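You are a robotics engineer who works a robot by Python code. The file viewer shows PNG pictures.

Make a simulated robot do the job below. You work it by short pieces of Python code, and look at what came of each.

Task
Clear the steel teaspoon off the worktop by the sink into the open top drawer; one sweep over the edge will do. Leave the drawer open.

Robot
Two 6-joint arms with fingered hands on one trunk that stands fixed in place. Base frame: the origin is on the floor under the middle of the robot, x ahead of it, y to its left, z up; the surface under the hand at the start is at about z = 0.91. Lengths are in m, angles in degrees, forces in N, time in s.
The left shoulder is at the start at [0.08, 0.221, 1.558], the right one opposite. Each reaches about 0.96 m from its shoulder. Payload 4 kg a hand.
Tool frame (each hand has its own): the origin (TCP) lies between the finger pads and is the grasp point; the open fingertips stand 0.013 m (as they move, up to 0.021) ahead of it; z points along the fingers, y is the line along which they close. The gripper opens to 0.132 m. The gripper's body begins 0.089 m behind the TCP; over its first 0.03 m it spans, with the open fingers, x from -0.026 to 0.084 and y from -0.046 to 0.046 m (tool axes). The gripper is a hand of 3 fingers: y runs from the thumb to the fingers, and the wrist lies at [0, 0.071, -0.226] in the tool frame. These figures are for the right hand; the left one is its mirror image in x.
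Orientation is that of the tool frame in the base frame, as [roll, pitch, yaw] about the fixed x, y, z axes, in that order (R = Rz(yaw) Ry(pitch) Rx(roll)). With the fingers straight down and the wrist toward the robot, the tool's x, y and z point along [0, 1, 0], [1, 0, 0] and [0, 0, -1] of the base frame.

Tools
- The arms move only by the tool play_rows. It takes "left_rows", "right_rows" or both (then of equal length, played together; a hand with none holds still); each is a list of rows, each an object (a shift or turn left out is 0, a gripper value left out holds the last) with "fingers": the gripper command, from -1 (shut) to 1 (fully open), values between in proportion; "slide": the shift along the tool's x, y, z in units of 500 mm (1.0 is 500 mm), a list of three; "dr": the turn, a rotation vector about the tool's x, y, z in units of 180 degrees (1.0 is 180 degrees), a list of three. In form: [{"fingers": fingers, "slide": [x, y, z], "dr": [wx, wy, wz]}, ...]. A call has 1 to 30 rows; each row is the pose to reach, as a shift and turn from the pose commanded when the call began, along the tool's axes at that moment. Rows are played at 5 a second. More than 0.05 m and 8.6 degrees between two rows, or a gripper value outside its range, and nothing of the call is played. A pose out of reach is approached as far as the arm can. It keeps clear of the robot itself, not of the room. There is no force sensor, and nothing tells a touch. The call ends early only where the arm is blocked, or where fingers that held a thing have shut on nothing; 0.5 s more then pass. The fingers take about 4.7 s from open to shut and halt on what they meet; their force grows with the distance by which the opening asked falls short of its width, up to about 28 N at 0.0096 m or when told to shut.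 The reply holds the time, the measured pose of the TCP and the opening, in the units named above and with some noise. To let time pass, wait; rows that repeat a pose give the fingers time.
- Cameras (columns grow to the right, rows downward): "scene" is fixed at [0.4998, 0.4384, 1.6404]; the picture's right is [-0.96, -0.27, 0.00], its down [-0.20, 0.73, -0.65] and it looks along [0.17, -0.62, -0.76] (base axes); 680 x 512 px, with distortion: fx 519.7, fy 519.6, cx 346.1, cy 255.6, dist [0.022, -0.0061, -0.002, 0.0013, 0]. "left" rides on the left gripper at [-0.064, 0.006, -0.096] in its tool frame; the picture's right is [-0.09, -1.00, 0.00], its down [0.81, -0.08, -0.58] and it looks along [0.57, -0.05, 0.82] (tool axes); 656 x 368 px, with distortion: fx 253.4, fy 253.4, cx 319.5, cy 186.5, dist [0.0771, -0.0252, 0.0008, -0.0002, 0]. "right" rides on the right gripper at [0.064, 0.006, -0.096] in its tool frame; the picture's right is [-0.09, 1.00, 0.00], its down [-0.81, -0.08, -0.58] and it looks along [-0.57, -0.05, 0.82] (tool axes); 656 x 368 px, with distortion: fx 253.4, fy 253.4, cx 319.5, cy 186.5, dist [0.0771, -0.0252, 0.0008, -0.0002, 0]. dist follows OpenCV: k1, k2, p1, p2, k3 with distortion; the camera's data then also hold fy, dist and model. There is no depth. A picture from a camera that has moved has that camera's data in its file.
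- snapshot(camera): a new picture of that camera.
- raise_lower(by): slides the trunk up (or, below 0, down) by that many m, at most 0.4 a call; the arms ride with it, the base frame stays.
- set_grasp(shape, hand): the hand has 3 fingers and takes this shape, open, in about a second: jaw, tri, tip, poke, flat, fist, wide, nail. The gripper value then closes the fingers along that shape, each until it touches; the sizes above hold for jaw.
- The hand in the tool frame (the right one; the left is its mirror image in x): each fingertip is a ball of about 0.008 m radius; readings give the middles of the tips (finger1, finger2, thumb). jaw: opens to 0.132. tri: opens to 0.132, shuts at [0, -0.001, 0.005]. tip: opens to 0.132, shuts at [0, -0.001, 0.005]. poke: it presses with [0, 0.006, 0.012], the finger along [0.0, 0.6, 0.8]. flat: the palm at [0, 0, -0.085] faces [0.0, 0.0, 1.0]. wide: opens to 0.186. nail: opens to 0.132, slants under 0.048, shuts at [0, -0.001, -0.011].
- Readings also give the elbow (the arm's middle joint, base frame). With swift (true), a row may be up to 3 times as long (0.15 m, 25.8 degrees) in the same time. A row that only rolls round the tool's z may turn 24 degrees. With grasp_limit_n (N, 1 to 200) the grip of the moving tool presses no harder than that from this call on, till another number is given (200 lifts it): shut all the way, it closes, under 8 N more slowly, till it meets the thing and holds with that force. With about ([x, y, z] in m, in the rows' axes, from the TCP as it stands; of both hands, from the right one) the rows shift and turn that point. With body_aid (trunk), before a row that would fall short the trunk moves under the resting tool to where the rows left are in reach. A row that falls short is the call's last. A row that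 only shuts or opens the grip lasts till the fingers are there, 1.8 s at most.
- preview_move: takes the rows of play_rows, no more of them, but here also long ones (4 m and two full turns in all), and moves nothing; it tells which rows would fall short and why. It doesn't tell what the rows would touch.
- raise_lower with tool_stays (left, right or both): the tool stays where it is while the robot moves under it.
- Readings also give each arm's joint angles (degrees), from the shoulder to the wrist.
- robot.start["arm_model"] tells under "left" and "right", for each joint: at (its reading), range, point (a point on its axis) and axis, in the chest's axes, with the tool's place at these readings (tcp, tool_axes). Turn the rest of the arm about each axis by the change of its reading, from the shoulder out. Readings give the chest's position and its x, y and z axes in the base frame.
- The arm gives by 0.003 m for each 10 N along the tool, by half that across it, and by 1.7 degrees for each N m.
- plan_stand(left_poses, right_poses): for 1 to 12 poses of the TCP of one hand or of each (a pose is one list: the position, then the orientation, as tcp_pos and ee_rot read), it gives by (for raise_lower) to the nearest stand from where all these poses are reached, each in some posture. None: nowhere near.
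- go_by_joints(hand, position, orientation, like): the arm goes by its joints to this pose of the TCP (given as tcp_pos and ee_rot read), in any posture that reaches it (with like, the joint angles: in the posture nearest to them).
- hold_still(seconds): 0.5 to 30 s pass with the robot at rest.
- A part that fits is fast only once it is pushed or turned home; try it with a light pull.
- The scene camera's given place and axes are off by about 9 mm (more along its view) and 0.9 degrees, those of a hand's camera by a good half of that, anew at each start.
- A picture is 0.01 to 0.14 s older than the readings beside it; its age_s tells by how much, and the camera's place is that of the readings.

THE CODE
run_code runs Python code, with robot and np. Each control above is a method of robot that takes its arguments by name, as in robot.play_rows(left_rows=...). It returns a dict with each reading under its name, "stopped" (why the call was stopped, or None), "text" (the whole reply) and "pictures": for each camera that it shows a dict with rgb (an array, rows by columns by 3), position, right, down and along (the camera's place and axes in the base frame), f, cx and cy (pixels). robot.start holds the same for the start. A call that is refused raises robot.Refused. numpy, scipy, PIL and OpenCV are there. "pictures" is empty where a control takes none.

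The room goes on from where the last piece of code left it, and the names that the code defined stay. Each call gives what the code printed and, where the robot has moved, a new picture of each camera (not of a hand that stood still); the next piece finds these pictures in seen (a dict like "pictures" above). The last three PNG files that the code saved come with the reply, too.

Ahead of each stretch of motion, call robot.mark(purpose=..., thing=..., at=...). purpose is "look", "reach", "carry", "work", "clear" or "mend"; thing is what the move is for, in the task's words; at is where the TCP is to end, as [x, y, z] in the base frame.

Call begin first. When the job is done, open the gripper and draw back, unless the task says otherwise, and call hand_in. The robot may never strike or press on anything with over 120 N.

Request:
begin()

```text
The code runs in /workdir/runs/start0.
t: 0.0
left_tcp_pos: [0.6009, 0.2207, 0.9427]
left_ee_rot: [-179.9, 0.0, 90.0]
left_grip_width: 0.1318
left_shape: jaw
left_fingertips: [[-0.0124, 0.0746, 0.0045], [0.0116, 0.0744, 0.0048], [-0.0001, -0.0746, 0.004]]
left_joint angles: [0.0, 38.8, 0.0, 37.1, 0.0, -115.8, 0.0]
left_elbow: [0.3471, 0.2196, 1.2906]
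right_tcp_pos: [0.5998, -0.222, 0.9419]
right_ee_rot: [-180.0, 0.0, 90.0]
right_grip_width: 0.132
right_shape: jaw
right_fingertips: [[0.0125, 0.0737, 0.005], [-0.0117, 0.0741, 0.0047], [-0.0004, -0.0748, 0.0047]]
right_joint angles: [0.0, 38.8, 0.0, 37.3, 0.0, -115.9, 0.0]
right_elbow: [0.343, -0.2207, 1.2935]
trunk travel left (down, up): [-0.811, 0.029]
chest position: [0.0043, -0.0015, 1.5575]
chest axes: [[1.0, 0.0, -0.0036], [0.0, 1.0, 0.0], [0.0036, 0.0, 1.0]]
at 0 s; pictures: scene, right, left
```

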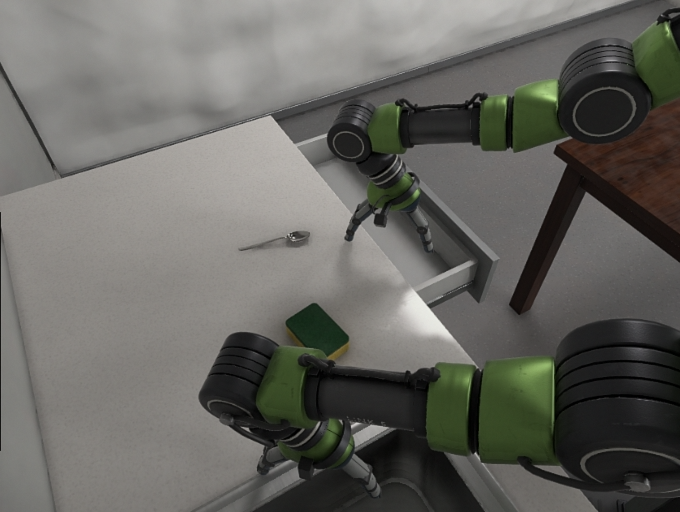

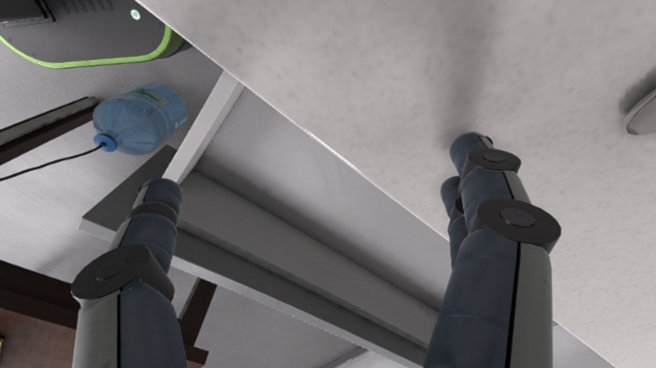

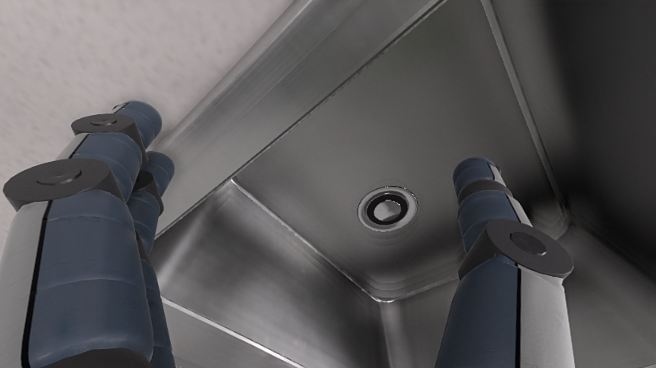

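```python
import cv2, json
from PIL import Image
S=robot.start
print(S.keys())
for k,p in S['pictures'].items():
    print(k,{a:b for a,b in p.items() if a!='rgb'})
print(S['arm_model'])
im=Image.fromarray(S['pictures']['scene']['rgb'])
im.crop((220,100,520,380)).resize((1200,1120),Image.LANCZOS).save('a.png')
im.crop((230,215,330,265)).resize((1200,600),Image.LANCZOS).save('b.png')
Image.fromarray(S['pictures']['right']['rgb']).resize((1312,736),Image.LANCZOS).save('c.png')
```

```text
dict_keys(['stopped', 'text', 't', 'left_tcp_pos', 'left_ee_rot', 'left_grip_width', 'left_shape', 'left_fingertips', 'left_joint angles', 'left_elbow', 'right_tcp_pos', 'right_ee_rot', 'right_grip_width', 'right_shape', 'right_fingertips', 'right_joint angles', 'right_elbow', 'trunk travel left (down, up)', 'chest position', 'chest axes', 'pictures', 'arm_model'])
scene {'position': array([0.4998, 0.4384, 1.6404]), 'right': array([-0.9642, -0.265 ,  0.    ]), 'down': array([-0.2019,  0.7347, -0.6477]), 'along': array([ 0.1717, -0.6245, -0.7619]), 'f': 519.7, 'cx': 346.1, 'cy': 255.6, 'fy': 519.6, 'dist': array([ 0.022 , -0.0061, -0.002 ,  0.0013,  0.    ]), 'model': 'radial', 'age_s': 0.106}
right {'position': array([ 0.6061, -0.1567,  1.0386]), 'right': array([ 0.9956, -0.0934, -0.0016]), 'down': array([-0.0755, -0.8147,  0.5749]), 'along': array([-0.0549, -0.5723, -0.8182]), 'f': 253.4, 'cx': 319.5, 'cy': 186.5, 'fy': 253.4, 'dist': array([ 0.0771, -0.0252,  0.0008, -0.0002,  0.    ]), 'model': 'radial', 'age_s': 0.117}
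left {'position': array([0.6068, 0.1562, 1.0375]), 'right': array([-0.9958, -0.0919,  0.0011]), 'down': array([-0.0745,  0.8146,  0.5752]), 'along': array([-0.0537,  0.5726, -0.8181]), 'f': 253.4, 'cx': 319.5, 'cy': 186.5, 'fy': 253.4, 'dist': array([ 0.0771, -0.0252,  0.0008, -0.0002,  0.    ]), 'model': 'radial', 'age_s': 0.108}
{'left': {'at': [0.0, 38.83, 0.0, 37.07, 0.0, -115.77, 0.0], 'range': [[-107.0, 107.0], [-66.0, 124.0], [0.0, 0.0], [2.0, 147.0], [-164.0, 164.0], [-115.0, 115.0], [-172.0, 172.0]], 'point': [[0.074, 0.2209, 0.104], [0.0744, 0.2208, 0.0004], [0.1453, 0.2208, -0.087], [0.3401, 0.2208, -0.267], [0.4372, 0.2208, -0.3301], [0.663, 0.2208, -0.3859], [0.6183, 0.2208, -0.4398]], 'axis': [[-0.0036, 0.0, 1.0], [0.0, -1.0, 0.0], [0.0, 0.0, 0.0], [0.0, -1.0, 0.0], [-0.9708, 0.0, 0.2401], [0.0, -1.0, 0.0], [0.6382, 0.0, 0.7698]], 'slides': [False, False, False, False, False, False, False], 'tcp': [0.5936, 0.2209, -0.6119], 'tool_axes': [[0.0, 1.0, 0.0], [1.0, 0.0, 0.0059], [0.0059, 0.0, -1.0]]}, 'right': {'at': [0.0, 38.76, 0.0, 37.32, 0.0, -115.94, 0.0], 'range': [[-107.0, 107.0], [-66.0, 124.0], [0.0, 0.0], [2.0, 147.0], [-164.0, 164.0], [-115.0, 115.0], [-172.0, 172.0]], 'point': [[0.074, -0.2208, 0.104], [0.0744, -0.2208, 0.0004], [0.1452, -0.2208, -0.0871], [0.3397, -0.2208, -0.2673], [0.437, -0.2208, -0.3301], [0.663, -0.2209, -0.3853], [0.6183, -0.2209, -0.4391]], 'axis': [[0.0036, 0.0, -1.0], [-0.0001, -1.0, 0.0], [0.0, 0.0, 0.0], [-0.0001, -1.0, 0.0], [0.9715, -0.0001, -0.2371], [-0.0001, -1.0, 0.0001], [-0.6382, 0.0, -0.7699]], 'slides': [False, False, False, False, False, False, False], 'tcp': [0.5936, -0.2209, -0.6113], 'tool_axes': [[0.0001, 1.0, -0.0001], [1.0, -0.0001, 0.006], [0.006, -0.0001, -1.0]]}}
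at 0 s; pictures: a.png, b.png, c.png
```

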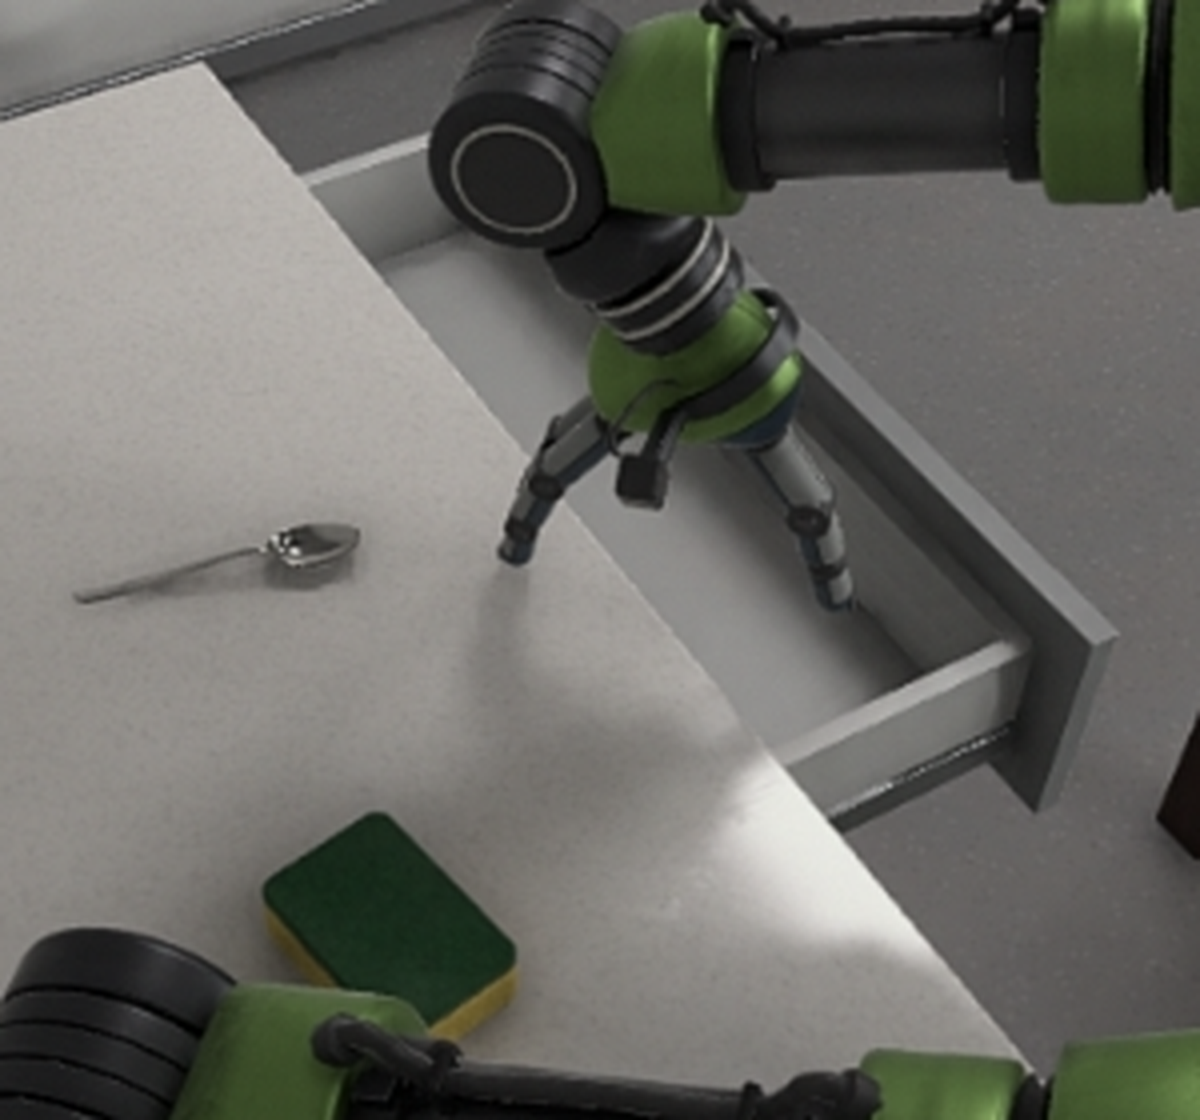

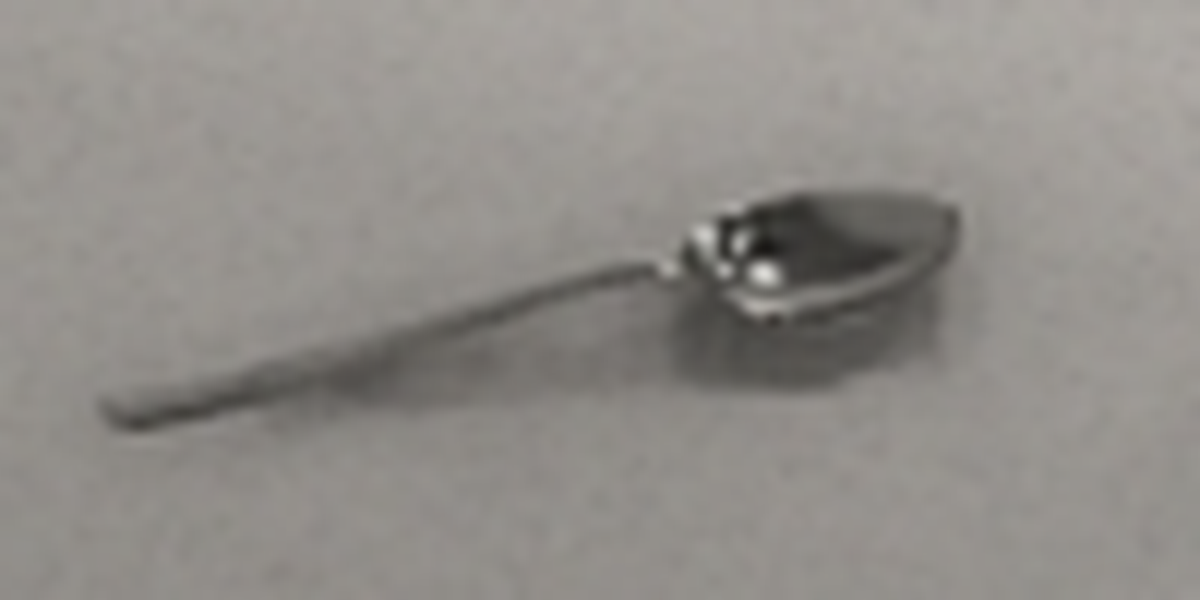

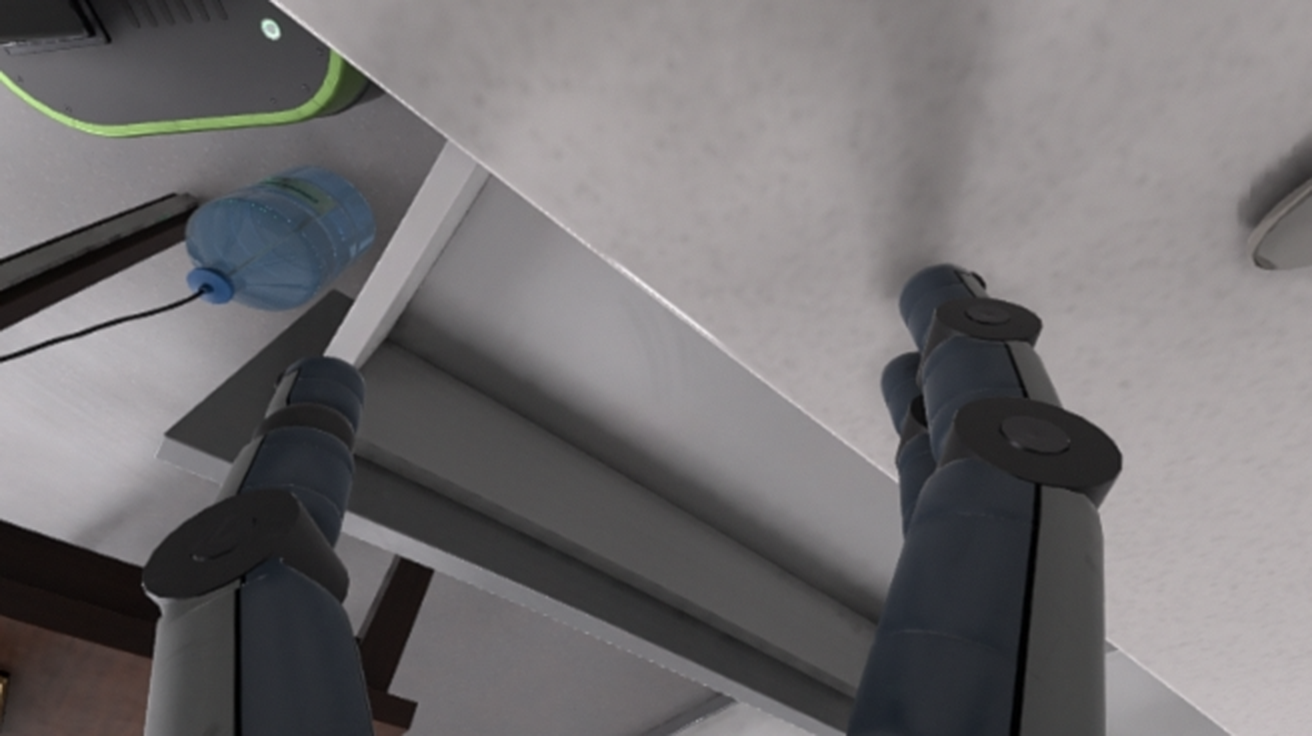

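```python
from scipy.spatial.transform import Rotation as Rot
np.set_printoptions(precision=4,suppress=True)
def ray(p,uv):
    K=np.array([[p['f'],0,p['cx']],[0,p.get('fy',p['f']),p['cy']],[0,0,1.]])
    n=cv2.undistortPoints(np.array([[uv]],float),K,np.array(p['dist']))[0,0]
    d=p['right']*n[0]+p['down']*n[1]+p['along']
    return np.array(p['position']),d/np.linalg.norm(d)
def bp(p,uv,z):
    o,d=ray(p,uv); return o+d*(z-o[2])/d[2]
def proj(p,X):
    K=np.array([[p['f'],0,p['cx']],[0,p.get('fy',p['f']),p['cy']],[0,0,1.]])
    X=np.atleast_2d(X)-p['position']
    C=np.stack([X@p['right'],X@p['down'],X@p['along']],1)
    return cv2.projectPoints(C,np.zeros(3),np.zeros(3),K,np.array(p['dist']))[0][:,0]
def tri(obs):
    A=np.zeros((3,3));b=np.zeros(3);R=[]
    for p,uv in obs:
        o,d=ray(p,uv);M=np.eye(3)-np.outer(d,d);A+=M;b+=M@o;R.append((o,M))
    X=np.linalg.solve(A,b)
    return X,[np.linalg.norm(M@(X-o)) for o,M in R]
sc=S['pictures']['scene'];rc=S['pictures']['right'];lc=S['pictures']['left']
print('tip',tri([(sc,(309.5,232.7)),(rc,(627,131))]))
for z in (0.90,0.91,0.92):
    print(z)
    for n,uv in dict(handle=(238.3,249),neck=(286,237),tip=(309.5,232.7),e0=(271,115.5),e1=(297,146),e2=(411,286),e3=(476,366),sp1=(315,303),sp2=(285.5,322),sp3=(349,338)).items():
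        print(' ',n,bp(sc,uv,z))
    for uv in [(136,0),(244,86),(448,241),(614,367)]:
        print('  r',bp(rc,uv,z))
print('drawer front top outer corner',tri([(sc,(499.3,258)),(rc,(78.5,228))]))
print('drawer front top inner corner',tri([(sc,(493.5,260.3)),(rc,(82.5,217))]))
print('drawer front bottom inner corner',tri([(sc,(479,302.5)),(rc,(167,145))]))
def pose(r,h='right'):
    return np.array(r[h+'_tcp_pos']),Rot.from_euler('xyz',r[h+'_ee_rot'],degrees=True).as_matrix()
for h in ('right','left'):
    P,R=pose(S,h)
    T=P+np.array(S[h+'_fingertips'])@R.T
    print(T,proj(sc,T),proj(S['pictures'][h],T))
```

```text
tip (array([ 0.7561, -0.2197,  0.9006]), [np.float64(0.011267970047413317), np.float64(0.01126797004741323)])
0.9
  handle [ 0.8674 -0.1302  0.9   ]
  neck [ 0.7909 -0.1831  0.9   ]
  tip [ 0.7507 -0.2059  0.9   ]
  e0 [ 0.9596 -0.5487  0.9   ]
  e1 [ 0.861  -0.4541  0.9   ]
  e2 [ 0.5364 -0.1305  0.9   ]
  e3 [ 0.408  -0.0017  0.9   ]
  sp1 [ 0.6901 -0.05    0.9   ]
  sp2 [0.7263 0.0005 0.9   ]
  sp3 [0.6148 0.0022 0.9   ]
  r [ 0.5279 -0.1495  0.9   ]
  r [ 0.5639 -0.1869  0.9   ]
  r [ 0.6903 -0.3136  0.9   ]
  r [ 0.9213 -0.5468  0.9   ]
0.91
  handle [ 0.8624 -0.1225  0.91  ]
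  neck [ 0.7869 -0.1747  0.91  ]
  tip [ 0.7473 -0.1972  0.91  ]
  e0 [ 0.9533 -0.5354  0.91  ]
  e1 [ 0.8561 -0.4421  0.91  ]
  e2 [ 0.5359 -0.1229  0.91  ]
  e3 [0.4092 0.0042 0.91  ]
  sp1 [ 0.6875 -0.0434  0.91  ]
  sp2 [0.7232 0.0064 0.91  ]
  sp3 [0.6133 0.0081 0.91  ]
  r [ 0.5336 -0.15    0.91  ]
  r [ 0.567  -0.1847  0.91  ]
  r [ 0.6842 -0.3023  0.91  ]
  r [ 0.8986 -0.5186  0.91  ]
0.92
  handle [ 0.8575 -0.1148  0.92  ]
  neck [ 0.783  -0.1663  0.92  ]
  tip [ 0.7439 -0.1885  0.92  ]
  e0 [ 0.9471 -0.522   0.92  ]
  e1 [ 0.8512 -0.43    0.92  ]
  e2 [ 0.5354 -0.1152  0.92  ]
  e3 [0.4105 0.0102 0.92  ]
  sp1 [ 0.6849 -0.0368  0.92  ]
  sp2 [0.7201 0.0123 0.92  ]
  sp3 [0.6117 0.014  0.92  ]
  r [ 0.5392 -0.1505  0.92  ]
  r [ 0.57   -0.1825  0.92  ]
  r [ 0.6781 -0.291   0.92  ]
  r [ 0.8758 -0.4905  0.92  ]
drawer front top outer corner (array([ 0.3835, -0.2888,  0.8629]), [np.float64(0.01248966505496228), np.float64(0.012489665054962032)])
drawer front top inner corner (array([ 0.3936, -0.2786,  0.8627]), [np.float64(0.01148050409899073), np.float64(0.011480504098990929)])
drawer front bottom inner corner (array([ 0.3891, -0.2852,  0.7099]), [np.float64(0.01201733147389979), np.float64(0.012017331473899818)])
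[[ 0.6735 -0.2095  0.9369]
 [ 0.6739 -0.2337  0.9372]
 [ 0.525  -0.2224  0.9372]] [[348.3586 225.911 ]
 [351.5065 216.8303]
 [428.4752 236.4005]] [[491.2072 137.7383]
 [477.1138 185.1388]
 [164.9031 189.3834]]
[[0.6755 0.2083 0.9381]
 [0.6753 0.2323 0.9378]
 [0.5263 0.2206 0.9388]] [[266.6156 439.1841]
 [260.2812 456.5432]
 [371.0489 478.3819]] [[141.1071 138.2524]
 [158.2946 185.5587]
 [477.4083 190.2028]]
at 0 s; pictures: none, as the robot has not moved
```

```python
from PIL import ImageDraw
def crop(p,box,s,pts=(),name='a.png',grid=10,gain=1.0):
    a=np.clip(255*(p['rgb']/255.)**(1/gain),0,255).astype(np.uint8)
    im=Image.fromarray(a).crop(box).resize(((box[2]-box[0])*s,(box[3]-box[1])*s),Image.BICUBIC)
    d=ImageDraw.Draw(im)
    for u in range((box[0]//grid+1)*grid,box[2],grid):
        x=(u+.5-box[0])*s; d.line([x,0,x,8],fill='yellow'); d.text((x+2,8),str(u),fill='yellow')
    for v in range((box[1]//grid+1)*grid,box[3],grid):
        y=(v+.5-box[1])*s; d.line([0,y,8,y],fill='yellow'); d.text((10,y-5),str(v),fill='yellow')
    for u,v in pts:
        x=(u+.5-box[0])*s;y=(v+.5-box[1])*s
        d.ellipse([x-3,y-3,x+3,y+3],outline='red',fill='red')
    if name: im.save(name)
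    return im
def tips(r,h='right'):
    P,R=pose(r,h);return P+np.array(r[h+'_fingertips'])@R.T
crop(sc,(330,190,450,270),10,proj(sc,tips(S)),'a.png',gain=1.4)
crop(sc,(245,425,395,510),8,proj(sc,tips(S,'left')),'b.png',gain=1.4)
crop(rc,(100,100,580,300),3,proj(rc,tips(S)),'c.png',grid=20,gain=1.4)
```

```text
at 0 s; pictures: a.png, b.png, c.png
```

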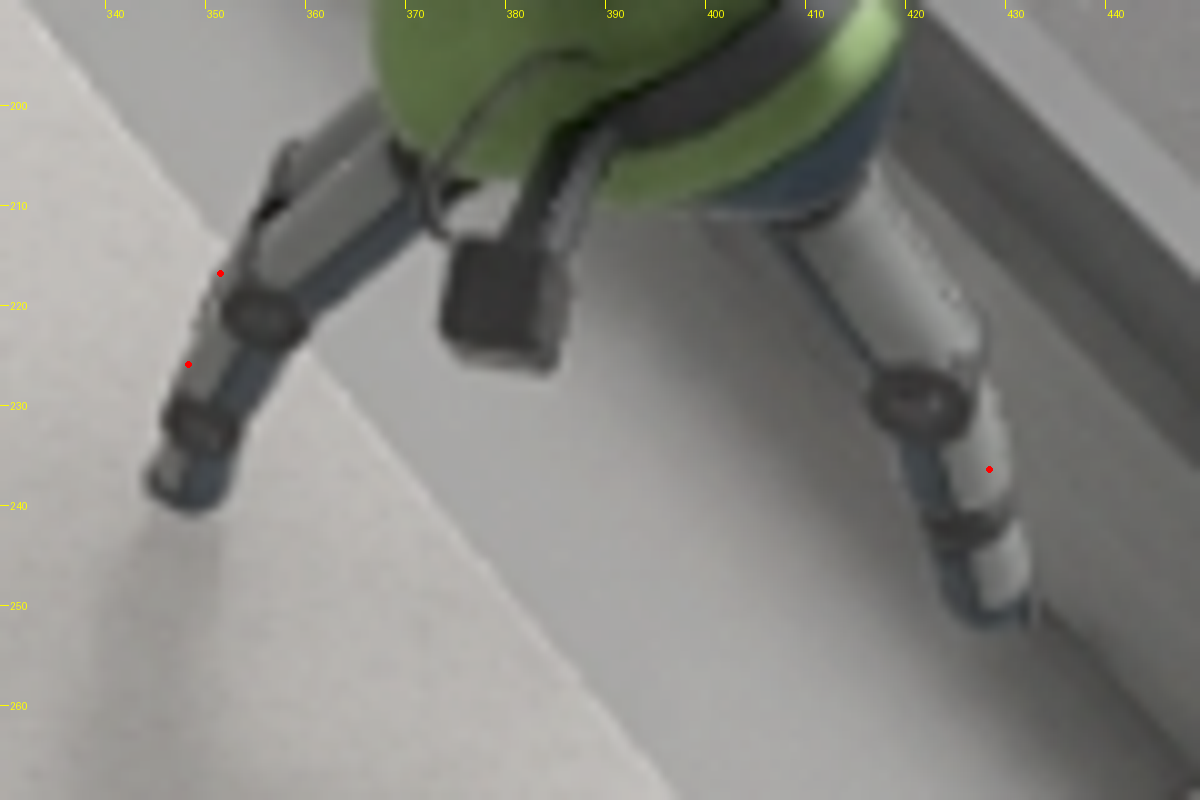

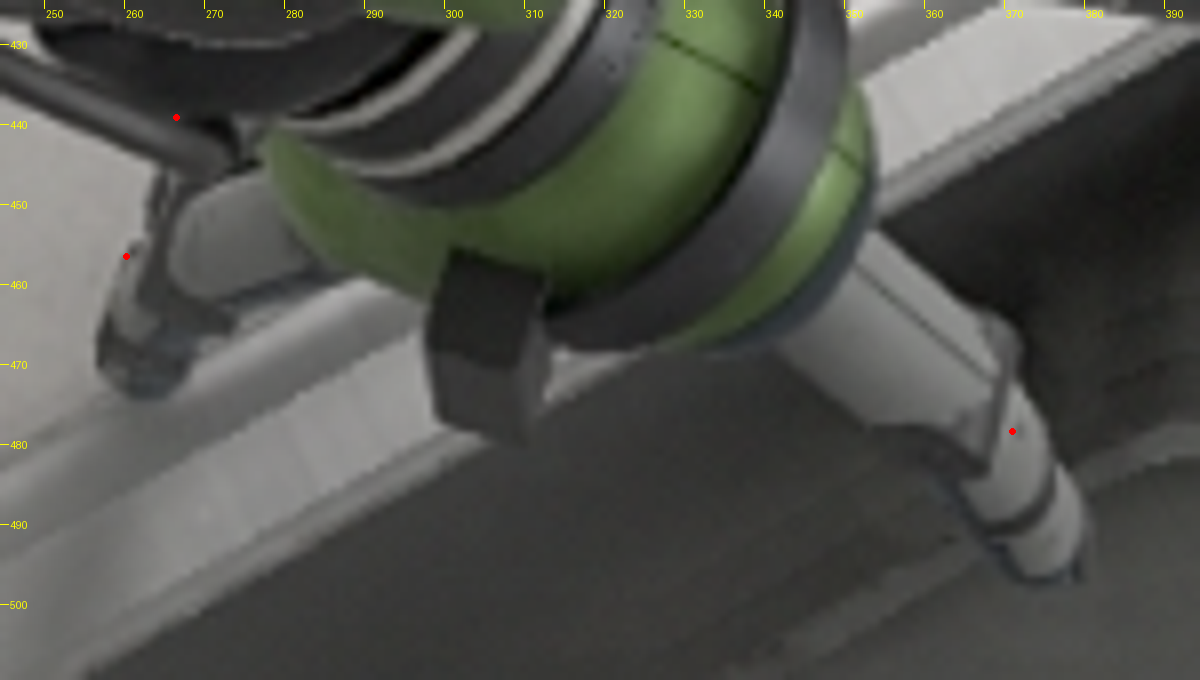

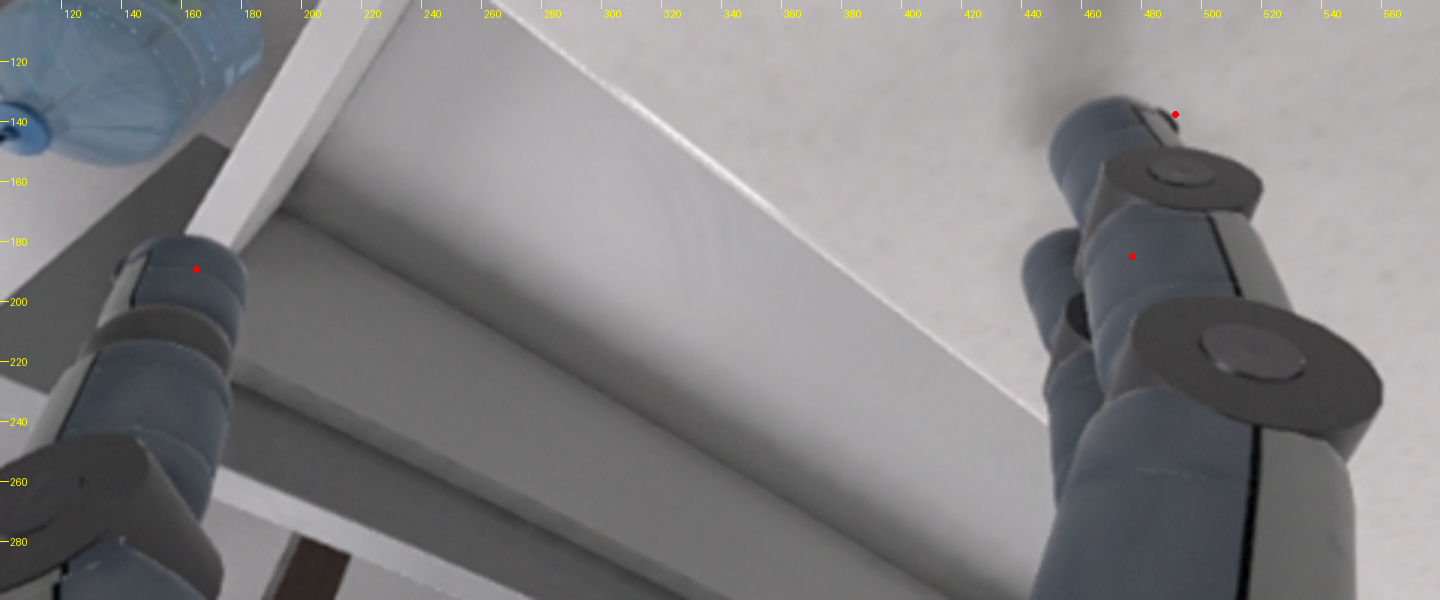

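```python
crop(sc,(400,240,510,320),11,[],'a.png',gain=1.4)
crop(rc,(60,50,260,250),5,[],'b.png',gain=1.4)
crop(lc,(100,80,540,230),3,proj(lc,tips(S,'left')),'c.png',grid=20,gain=1.4)
```

```text
at 0 s; pictures: a.png, b.png, c.png
```

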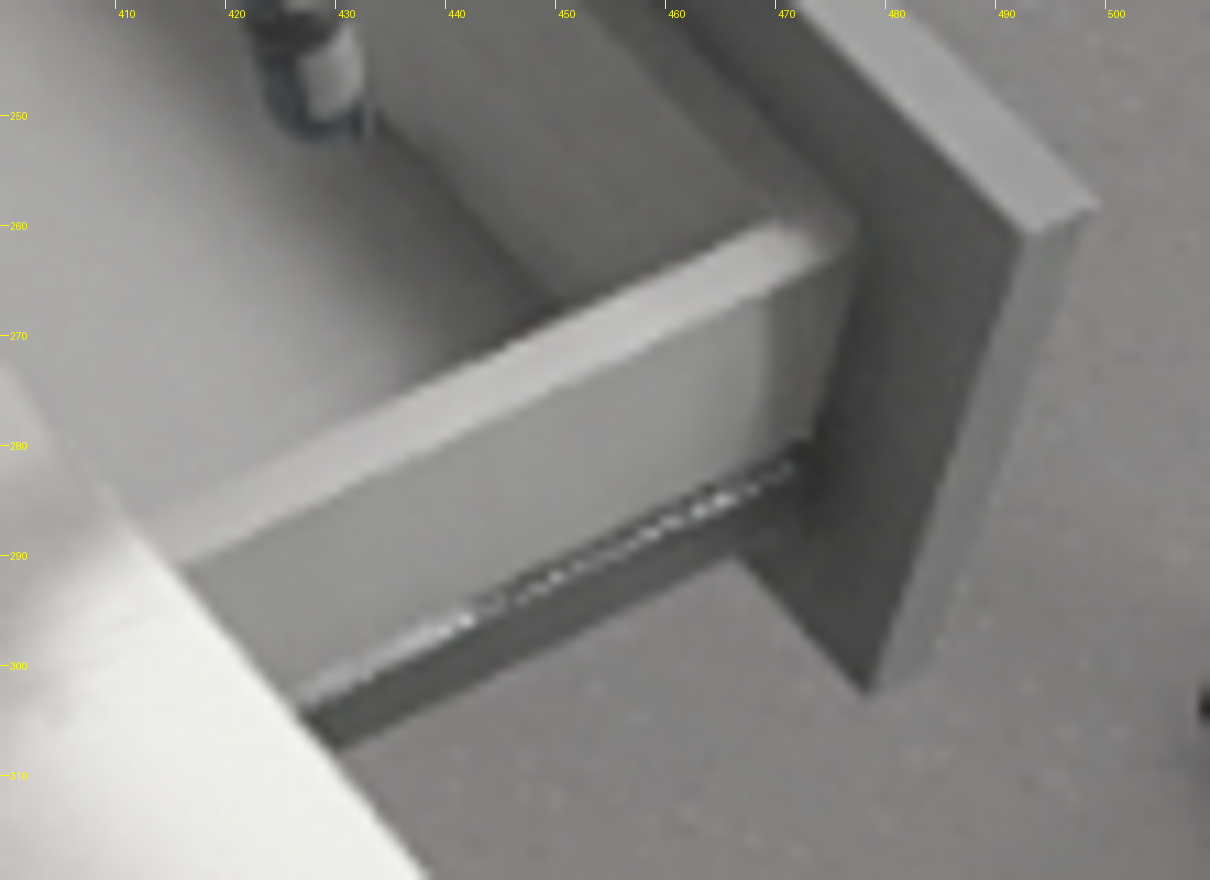

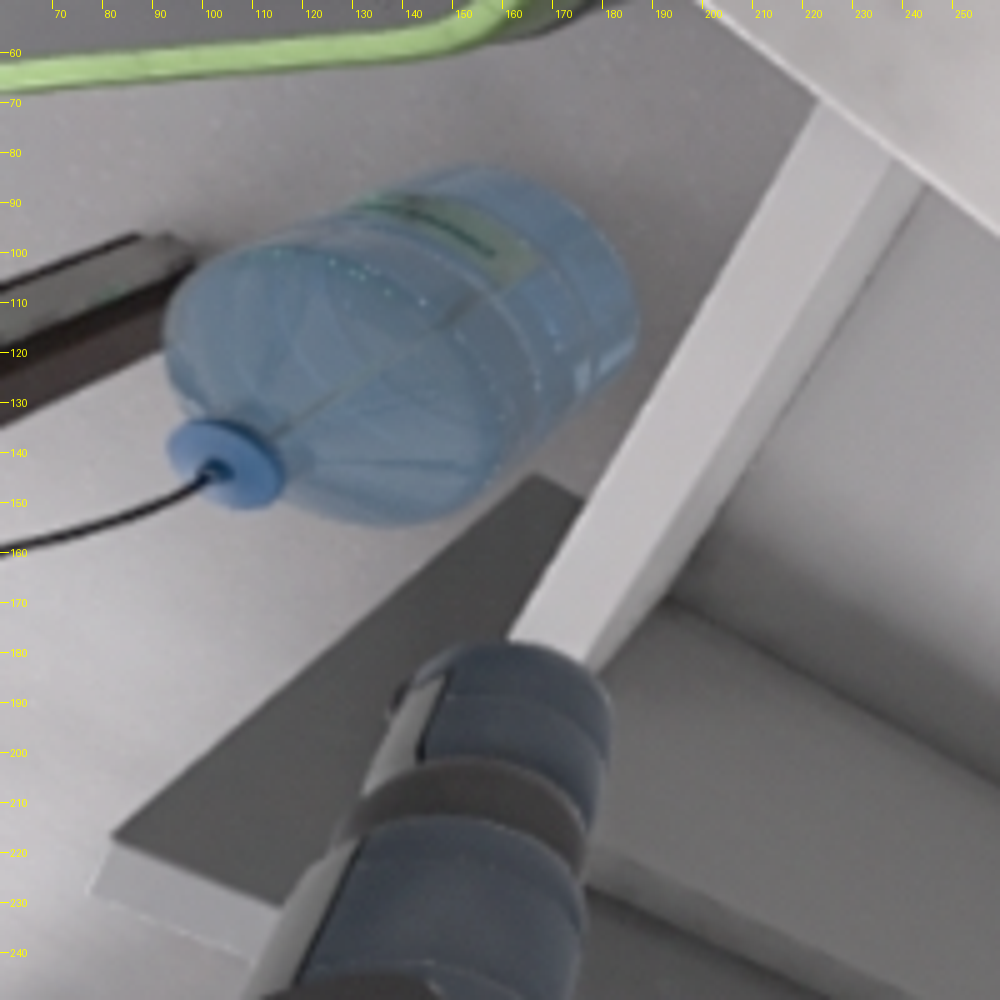

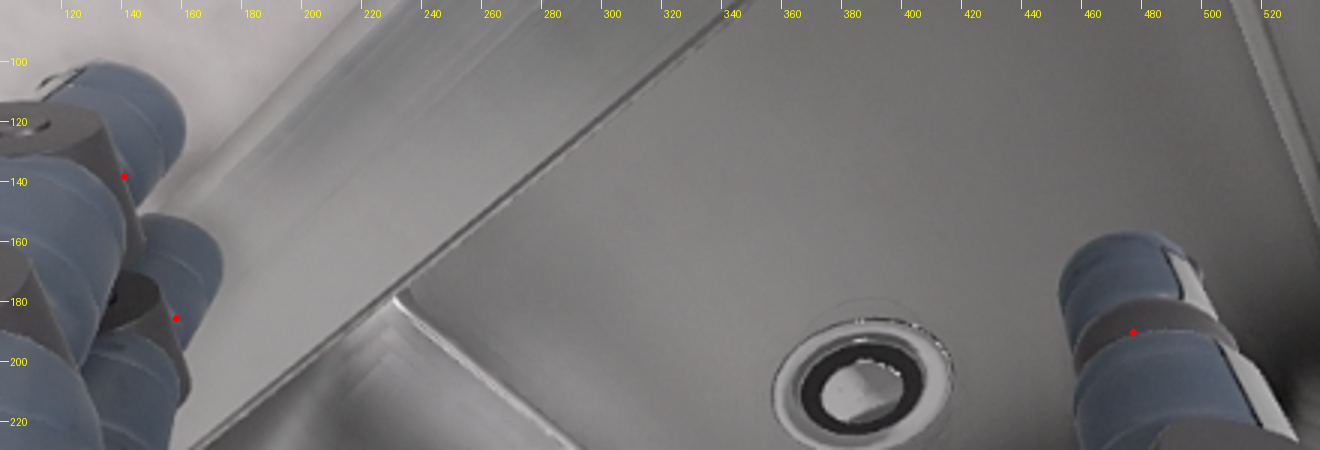

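```python
from scipy.optimize import least_squares
def adj(p,x):
    # x: offset (cam axes, m), rotvec (cam axes)
    M=np.stack([p['right'],p['down'],p['along']],1)
    q=dict(p);q['position']=p['position']+M@x[:3]
    M2=M@Rot.from_rotvec(x[3:6]).as_matrix()
    q['right'],q['down'],q['along']=M2.T
    return q
TR=tips(S);TL=tips(S,'left')
pairs=[((309.5,232.7),(626.5,130)),((499.4,258),(77.5,227.5)),((492.7,260.8),(81.5,216.7)),((478.5,302.8),(166.5,144))]
se=[(271,115.5),(297,146),(416.5,291),(429.5,307.8),(476,366),(397,269.5),(333,190)]
re=[(136,0),(223.5,69.5),(244,85.5),(448,241),(614,367)]
def lineres(p,uvs,a,c,z):
    n=np.array([np.cos(a),np.sin(a),0]);t=np.array([-n[1],n[0],0]);X0=n*c+[0,0,z]
    N=np.cross(t,X0-p['position']);N/=np.linalg.norm(N)
    return [ray(p,uv)[1]@N*p['f'] for uv in uvs]
def res(x):
    s=adj(sc,x[:6]);r=adj(rc,x[6:12]);a,c,z=x[12:15];X=x[15:].reshape(-1,3)
    o=[x[:3]/[.005,.005,.008],x[3:6]/np.radians(.6),x[6:9]/[.003,.003,.005],x[9:12]/np.radians(.4),[(z-.91)/.005]]
    o.append((proj(s,[TR[0],TR[2],TL[1],TL[2]])-[(348.3,236.6),(427.8,248),(262.5,468.5),(374,491.5)]).ravel()/.8)
    o.append((proj(r,TR)-[(470.5,150),(457.5,191),(162,195.5)]).ravel()/2)
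    o.append((proj(s,X)-[p[0] for p in pairs]).ravel()/.7);o.append((proj(r,X)-[p[1] for p in pairs]).ravel()/1.2)
    o.append(np.array(lineres(s,se,a,c,z))/.7);o.append(np.array(lineres(r,re,a,c,z))/1)
    o.append((X[2,:2]-X[3,:2])/.001);o.append([(X[1,2]-X[2,2])/.001])
    return np.concatenate(o)
x0=np.r_[np.zeros(12),np.pi/4,.28,.91,np.array([tri([(sc,a),(rc,b)])[0] for a,b in pairs]).ravel()]
f=least_squares(res,x0,x_scale=.01);x=f.x
cov=np.linalg.inv(f.jac.T@f.jac);sd=np.sqrt(np.diag(cov))
print(f.cost,x[:12],'\n',np.degrees(x[12]),x[13:15],sd[12:15],'\n',x[15:].reshape(-1,3));print(f.fun.round(1))
XS,XR=x[:6],x[6:12];s2=adj(sc,XS);r2=adj(rc,XR);a,c,Z=x[12:15]
n=np.array([np.cos(a),np.sin(a),0]);t=np.array([-n[1],n[0],0])
def nt(X):return np.array([X@n-c,X@t,X[2]])
for k,(uv,z) in dict(handle=((238.3,249),Z+.002),neck=((286,237),Z+.012),tip=((309.5,232.7),Z+.009),corner=((271,115.5),Z),sp1=((315,303),Z+.03),sp2=((285.5,322),Z+.03),sp3=((349,338),Z+.03),inL=((469.5,259.3),.84),inL2=((411,286),.84),inR=((297,146.5),.84),inR2=((327,136),.84)).items():
    X=bp(s2,uv,z);print(k,X,nt(X))
print([nt(X) for X in x[15:].reshape(-1,3)])
for z in (.82,.83,.84,.85):print(z,nt(bp(r2,(238,81),z)),nt(bp(r2,(176,181),z)),nt(bp(s2,(411,286),z)))
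```

```text
11.36273323335687 [-0.0056 -0.0053 -0.0046  0.016   0.0049  0.002   0.0046 -0.0033 -0.0062
  0.0015  0.0021  0.0022] 
 44.60579803998041 [0.2813 0.9097] [0.0036 0.0029 0.0042] 
 [[ 0.7537 -0.2161  0.9207]
 [ 0.388  -0.291   0.8737]
 [ 0.3997 -0.2794  0.874 ]
 [ 0.4    -0.2796  0.7338]]
[-1.1 -1.1 -0.6  1.5  0.5  0.2  1.5 -1.1 -1.2  0.2  0.3  0.3 -0.1  0.5
  0.8  0.8 -0.6 -0.3  0.9 -0.9 -0.8 -0.3 -0.9  0.7  0.5  0.1  0.5 -0.
 -0.1 -0.3 -0.4  0.1 -0.1  0.2  0.2 -0.  -0.  -0.3 -0.   0.4 -0.1 -0.2
 -0.1 -0.7  0.5  1.2  0.3 -1.1 -0.8  0.5 -0.4  0.4  0.4 -0.3 -0.3 -0.3
  0.2 -0.3]
handle [ 0.8743 -0.1474  0.9117] [ 0.2376 -0.7189  0.9117]
neck [ 0.7933 -0.1923  0.9217] [ 0.1484 -0.694   0.9217]
tip [ 0.7544 -0.2177  0.9187] [ 0.1028 -0.6848  0.9187]
corner [ 0.9708 -0.5816  0.9097] [ 0.0014 -1.0958  0.9097]
sp1 [ 0.6885 -0.0455  0.9397] [ 0.1768 -0.5159  0.9397]
sp2 [0.7234 0.0035 0.9397] [ 0.2362 -0.5055  0.9397]
sp3 [0.6158 0.0058 0.9397] [ 0.1612 -0.4283  0.9397]
inL [ 0.4413 -0.3026  0.84  ] [-0.1796 -0.5253  0.84  ]
inL2 [ 0.5444 -0.2027  0.84  ] [-0.0361 -0.5266  0.84  ]
inR [ 0.9037 -0.5677  0.84  ] [-0.0366 -1.0387  0.84  ]
inR2 [ 0.8431 -0.63    0.84  ] [-0.1235 -1.0405  0.84  ]
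[array([ 0.1035, -0.6831,  0.9207]), array([-0.2094, -0.4797,  0.8737]), array([-0.193 , -0.4796,  0.874 ]), array([-0.1929, -0.4799,  0.7338])]
0.82 [-0.033  -0.5183  0.82  ] [-0.1603 -0.519   0.82  ] [-0.0465 -0.5386  0.82  ]
0.83 [-0.0294 -0.5191  0.83  ] [-0.1509 -0.5198  0.83  ] [-0.0413 -0.5326  0.83  ]
0.84 [-0.0257 -0.5199  0.84  ] [-0.1416 -0.5206  0.84  ] [-0.0361 -0.5266  0.84  ]
0.85 [-0.0221 -0.5208  0.85  ] [-0.1322 -0.5214  0.85  ] [-0.0308 -0.5206  0.85  ]
at 0 s; pictures: none, as the robot has not moved
```

```python
AM=S['arm_model'];CP=np.array(S['chest position']);CA=np.array(S['chest axes']).T
def fk(h,q,dz=0):
    m=AM[h];R=np.eye(3);p=np.zeros(3);pts=[]
    for i in range(7):
        ax=np.array(m['axis'][i]);pt=np.array(m['point'][i]);pts.append(R@pt+p)
        if np.linalg.norm(ax)<.5: continue
        Ri=Rot.from_rotvec(ax/np.linalg.norm(ax)*np.radians(q[i]-m['at'][i])).as_matrix()
        p=p+R@(pt-Ri@pt);R=R@Ri
    o=CP+[0,0,dz]
    return o+CA@(R@np.array(m['tcp'])+p),CA@R@np.array(m['tool_axes']).T,o+np.array(pts)@CA.T
idx=[0,1,3,4,5,6]
def ik(h,P,R,dz,q0):
    rg=np.array(AM[h]['range'])[idx].copy();rg[2,0]=13
    def r(v):
        q=np.zeros(7);q[idx]=v;p,Rr,_=fk(h,q,dz)
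        return np.r_[(p-P)*1000,np.degrees(Rot.from_matrix(R.T@Rr).as_rotvec())*3]
    f=least_squares(r,np.clip(np.array(q0)[idx],rg[:,0]+.1,rg[:,1]-.1),bounds=(rg[:,0],rg[:,1]),max_nfev=40)
    q=np.zeros(7);q[idx]=f.x;return q,np.linalg.norm(f.fun)
F2=np.array([-.012,.033,.012]);TH=np.array([0,-.033,.012])
def ori(psi,th,F2=F2,TH=TH):
    # thumb->finger2 line level, at heading psi; hand leans th about that line
    l=(F2-TH)/np.linalg.norm(F2-TH);zt=np.array([0,0,1.])-l[2]*l;zt/=np.linalg.norm(zt)
    A=np.stack([np.cross(l,zt),l,zt],1)
    ps,th=np.radians([psi,th]);L=np.array([np.cos(ps),np.sin(ps),0]);fw=np.array([-L[1],L[0],0])
    zz=fw*np.sin(th)+np.array([0,0,-np.cos(th)])
    return np.stack([np.cross(L,zz),L,zz],1)@A.T
for dz in (-.15,-.2,-.25,-.3):
  for psi in (-45,-55):
    for th in (25,35,45):
        R=ori(psi,th);out=[]
        for Fp in ([.82,-.15,.919],[.82,-.15,.97],[.70,-.375,.919],[.68,-.39,1.0]):
            q,e=ik('right',np.array(Fp)-R@F2,R,dz,[0,50,0,50,40,-70,-40]);out.append((q[idx].round().astype(int).tolist(),round(float(e),1)))
        print(dz,psi,th,out[0],out[2],out[3])
```

```text
-0.15 -45 25 ([1, 63, 13, 37, -91, 22], 21.2) ([22, 56, 24, 29, -115, 7], 19.0) ([24, 30, 80, 42, -115, 26], 77.0)
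-0.15 -45 35 ([3, 61, 13, 43, -89, 13], 10.7) ([25, 46, 40, 38, -115, 4], 19.7) ([28, 28, 80, 48, -115, 21], 63.8)
-0.15 -45 45 ([5, 59, 13, 49, -88, 4], 4.2) ([28, 39, 49, 45, -115, 1], 11.0) ([30, 28, 78, 55, -115, 16], 51.4)
-0.15 -55 25 ([0, 62, 13, 40, -86, 29], 13.3) ([22, 40, 54, 38, -115, 25], 14.1) ([24, 30, 81, 45, -115, 37], 57.6)
-0.15 -55 35 ([2, 59, 16, 46, -86, 22], 0.0) ([25, 36, 60, 44, -115, 20], 4.1) ([27, 28, 82, 51, -115, 31], 42.7)
-0.15 -55 45 ([4, 47, 35, 51, -88, 20], 0.0) ([28, 33, 61, 49, -113, 13], 0.0) ([30, 27, 81, 56, -115, 25], 28.5)
-0.2 -45 25 ([1, 67, 13, 37, -96, 24], 11.0) ([22, 39, 61, 38, -115, 21], 56.0) ([25, 29, 88, 47, -115, 33], 93.1)
-0.2 -45 35 ([3, 63, 17, 43, -97, 18], 0.0) ([25, 35, 66, 45, -115, 16], 44.6) ([28, 28, 88, 54, -115, 29], 78.2)
-0.2 -45 45 ([5, 52, 34, 50, -99, 15], 0.0) ([28, 33, 66, 51, -115, 10], 33.2) ([31, 27, 86, 60, -115, 24], 64.0)
-0.2 -55 25 ([0, 66, 13, 40, -92, 32], 2.8) ([22, 36, 68, 42, -115, 33], 37.7) ([25, 30, 88, 50, -115, 44], 73.0)
-0.2 -55 35 ([2, 52, 38, 46, -97, 33], 0.0) ([25, 33, 71, 48, -115, 27], 24.5) ([27, 28, 89, 55, -115, 38], 56.4)
-0.2 -55 45 ([4, 45, 48, 52, -94, 28], 0.0) ([28, 32, 71, 53, -115, 20], 11.3) ([30, 27, 88, 60, -115, 32], 40.5)
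-0.25 -45 25 ([1, 71, 13, 38, -102, 27], 3.1) ([23, 33, 77, 43, -115, 29], 75.7) ([26, 30, 94, 53, -115, 40], 106.6)
-0.25 -45 35 ([3, 58, 36, 45, -107, 27], 0.0) ([25, 32, 78, 50, -115, 24], 61.9) ([29, 29, 93, 60, -115, 36], 89.9)
-0.25 -45 45 ([5, 51, 45, 52, -105, 23], 0.0) ([28, 31, 77, 56, -115, 19], 48.7) ([31, 28, 92, 65, -115, 32], 74.0)
-0.25 -55 25 ([0, 62, 30, 41, -102, 41], 0.0) ([22, 34, 78, 46, -115, 40], 55.8) ([25, 31, 93, 55, -115, 51], 86.0)
-0.25 -55 35 ([2, 52, 47, 47, -103, 39], 0.0) ([25, 32, 80, 52, -115, 34], 40.5) ([28, 30, 94, 60, -115, 46], 67.8)
-0.25 -55 45 ([4, 45, 56, 52, -99, 34], 0.0) ([28, 30, 80, 57, -115, 28], 25.6) ([30, 28, 94, 65, -115, 40], 50.4)
-0.3 -45 25 ([1, 69, 25, 40, -111, 34], 0.0) ([23, 32, 85, 49, -115, 36], 91.3) ([27, 32, 97, 61, -115, 49], 117.7)
-0.3 -45 35 ([3, 58, 43, 47, -112, 33], 0.0) ([26, 31, 86, 55, -115, 32], 75.6) ([29, 31, 97, 66, -115, 45], 99.3)
-0.3 -45 45 ([5, 52, 52, 54, -110, 29], 0.0) ([28, 30, 84, 61, -115, 27], 60.7) ([32, 30, 96, 71, -115, 40], 81.7)
-0.3 -55 25 ([0, 62, 38, 43, -109, 47], 0.0) ([23, 34, 85, 51, -115, 47], 70.8) ([26, 34, 97, 62, -115, 58], 96.7)
-0.3 -55 35 ([2, 53, 53, 48, -107, 45], 0.0) ([25, 32, 87, 56, -115, 41], 53.7) ([28, 32, 98, 66, -115, 53], 77.2)
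-0.3 -55 45 ([4, 47, 61, 53, -104, 40], 0.0) ([28, 31, 86, 61, -115, 35], 37.1) ([31, 31, 97, 70, -115, 47], 58.4)
at 0 s; pictures: none, as the robot has not moved
```

```python
keys=[[.815,-.15,.919],[.838,-.205,.919],[.822,-.25,.919],[.722,-.36,.919]]
for dz in (-.12,-.15,-.17):
  for psi in (-45,-55,-65):
    for th in (30,35,40,45):
        R=ori(psi,th);out=[]
        for Fp in keys:
            q,e=ik('right',np.array(Fp)-R@F2,R,dz,[0,50,0,50,40,-90,20]);out.append('el%3d w%4d e%4.1f'%(q[3],q[5],e))
        print(dz,psi,th,' | '.join(out))
```

```text
-0.12 -45 30 el 13 w -86 e20.1 | el 13 w -85 e35.8 | el 13 w -89 e29.9 | el 33 w-111 e 0.0
-0.12 -45 35 el 13 w -86 e15.7 | el 13 w -85 e31.9 | el 13 w -88 e26.6 | el 35 w-111 e 0.0
-0.12 -45 40 el 13 w -85 e12.2 | el 13 w -84 e28.9 | el 13 w -88 e24.3 | el 35 w-110 e 0.0
-0.12 -45 45 el 13 w -85 e 9.9 | el 13 w -83 e27.1 | el 13 w -87 e23.0 | el 34 w-109 e 0.0
-0.12 -55 30 el 13 w -82 e10.9 | el 13 w -81 e26.5 | el 13 w -85 e20.3 | el 44 w-109 e 0.0
-0.12 -55 35 el 13 w -81 e 5.0 | el 13 w -80 e21.1 | el 13 w -84 e15.5 | el 47 w-108 e 0.0
-0.12 -55 40 el 13 w -80 e 0.1 | el 13 w -79 e16.8 | el 13 w -84 e11.7 | el 48 w-107 e 0.0
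-0.12 -55 45 el 26 w -83 e 0.0 | el 13 w -79 e13.6 | el 13 w -83 e 9.1 | el 49 w-106 e 0.0
-0.12 -65 30 el 13 w -77 e 2.4 | el 13 w -76 e18.0 | el 13 w -80 e11.3 | el 52 w-105 e 0.0
-0.12 -65 35 el 28 w -80 e 0.0 | el 13 w -75 e11.2 | el 13 w -79 e 5.0 | el 55 w-104 e 0.0
-0.12 -65 40 el 36 w -80 e 0.0 | el 13 w -74 e 5.5 | el 15 w -79 e 0.0 | el 58 w-102 e 0.0
-0.12 -65 45 el 41 w -78 e 0.0 | el 13 w -73 e 1.0 | el 27 w -81 e 0.0 | el 59 w-100 e 0.0
-0.15 -45 30 el 13 w -90 e12.6 | el 13 w -89 e28.3 | el 13 w -93 e22.6 | el 36 w-114 e 6.8
-0.15 -45 35 el 13 w -90 e 7.8 | el 13 w -88 e24.1 | el 13 w -92 e19.0 | el 41 w-114 e 4.9
-0.15 -45 40 el 13 w -89 e 4.0 | el 13 w -88 e20.8 | el 13 w -92 e16.3 | el 43 w-114 e 1.5
-0.15 -45 45 el 13 w -88 e 1.3 | el 13 w -87 e18.6 | el 13 w -91 e14.7 | el 44 w-114 e 0.0
-0.15 -55 30 el 13 w -86 e 3.1 | el 13 w -85 e18.7 | el 13 w -89 e12.7 | el 51 w-114 e 0.0
-0.15 -55 35 el 25 w -89 e 0.0 | el 13 w -84 e13.0 | el 13 w -88 e 7.6 | el 53 w-112 e 0.0
-0.15 -55 40 el 33 w -89 e 0.0 | el 13 w -83 e 8.3 | el 13 w -87 e 3.4 | el 55 w-111 e 0.0
-0.15 -55 45 el 38 w -88 e 0.0 | el 13 w -83 e 4.7 | el 13 w -87 e 0.4 | el 55 w-110 e 0.0
-0.15 -65 30 el 29 w -85 e 0.0 | el 13 w -80 e 9.9 | el 13 w -84 e 3.5 | el 58 w-109 e 0.0
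-0.15 -65 35 el 39 w -85 e 0.0 | el 13 w -79 e 2.8 | el 25 w -87 e 0.0 | el 61 w-107 e 0.0
-0.15 -65 40 el 44 w -84 e 0.0 | el 25 w -81 e 0.0 | el 34 w -87 e 0.0 | el 63 w-105 e 0.0
-0.15 -65 45 el 48 w -82 e 0.0 | el 33 w -81 e 0.0 | el 39 w -86 e 0.0 | el 64 w-103 e 0.0
-0.17 -45 30 el 13 w -93 e 8.1 | el 13 w -91 e23.8 | el 13 w -95 e18.1 | el 27 w-114 e16.5
-0.17 -45 35 el 13 w -92 e 3.1 | el 13 w -91 e19.4 | el 13 w -95 e14.3 | el 36 w-114 e16.3
-0.17 -45 40 el 19 w -94 e 0.0 | el 13 w -90 e15.9 | el 13 w -94 e11.5 | el 46 w-114 e13.0
-0.17 -45 45 el 27 w -95 e 0.0 | el 13 w -90 e13.4 | el 13 w -93 e 9.6 | el 47 w-114 e 8.4
-0.17 -55 30 el 21 w -91 e 0.0 | el 13 w -87 e14.1 | el 13 w -91 e 8.2 | el 55 w-114 e 6.7
-0.17 -55 35 el 33 w -93 e 0.0 | el 13 w -86 e 8.2 | el 13 w -90 e 2.8 | el 57 w-114 e 1.5
-0.17 -55 40 el 39 w -92 e 0.0 | el 13 w -86 e 3.2 | el 21 w -93 e 0.0 | el 58 w-113 e 0.0
-0.17 -55 45 el 43 w -91 e 0.0 | el 18 w -87 e 0.0 | el 28 w -93 e 0.0 | el 59 w-112 e 0.0
-0.17 -65 30 el 36 w -89 e 0.0 | el 13 w -82 e 5.1 | el 20 w -89 e 0.0 | el 61 w-111 e 0.0
-0.17 -65 35 el 43 w -88 e 0.0 | el 23 w -84 e 0.0 | el 33 w -91 e 0.0 | el 64 w-109 e 0.0
-0.17 -65 40 el 49 w -86 e 0.0 | el 33 w -85 e 0.0 | el 40 w -90 e 0.0 | el 66 w-107 e 0.0
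-0.17 -65 45 el 53 w -84 e 0.0 | el 39 w -84 e 0.0 | el 44 w -89 e 0.0 | el 68 w-105 e 0.0
at 0 s; pictures: none, as the robot has not moved
```

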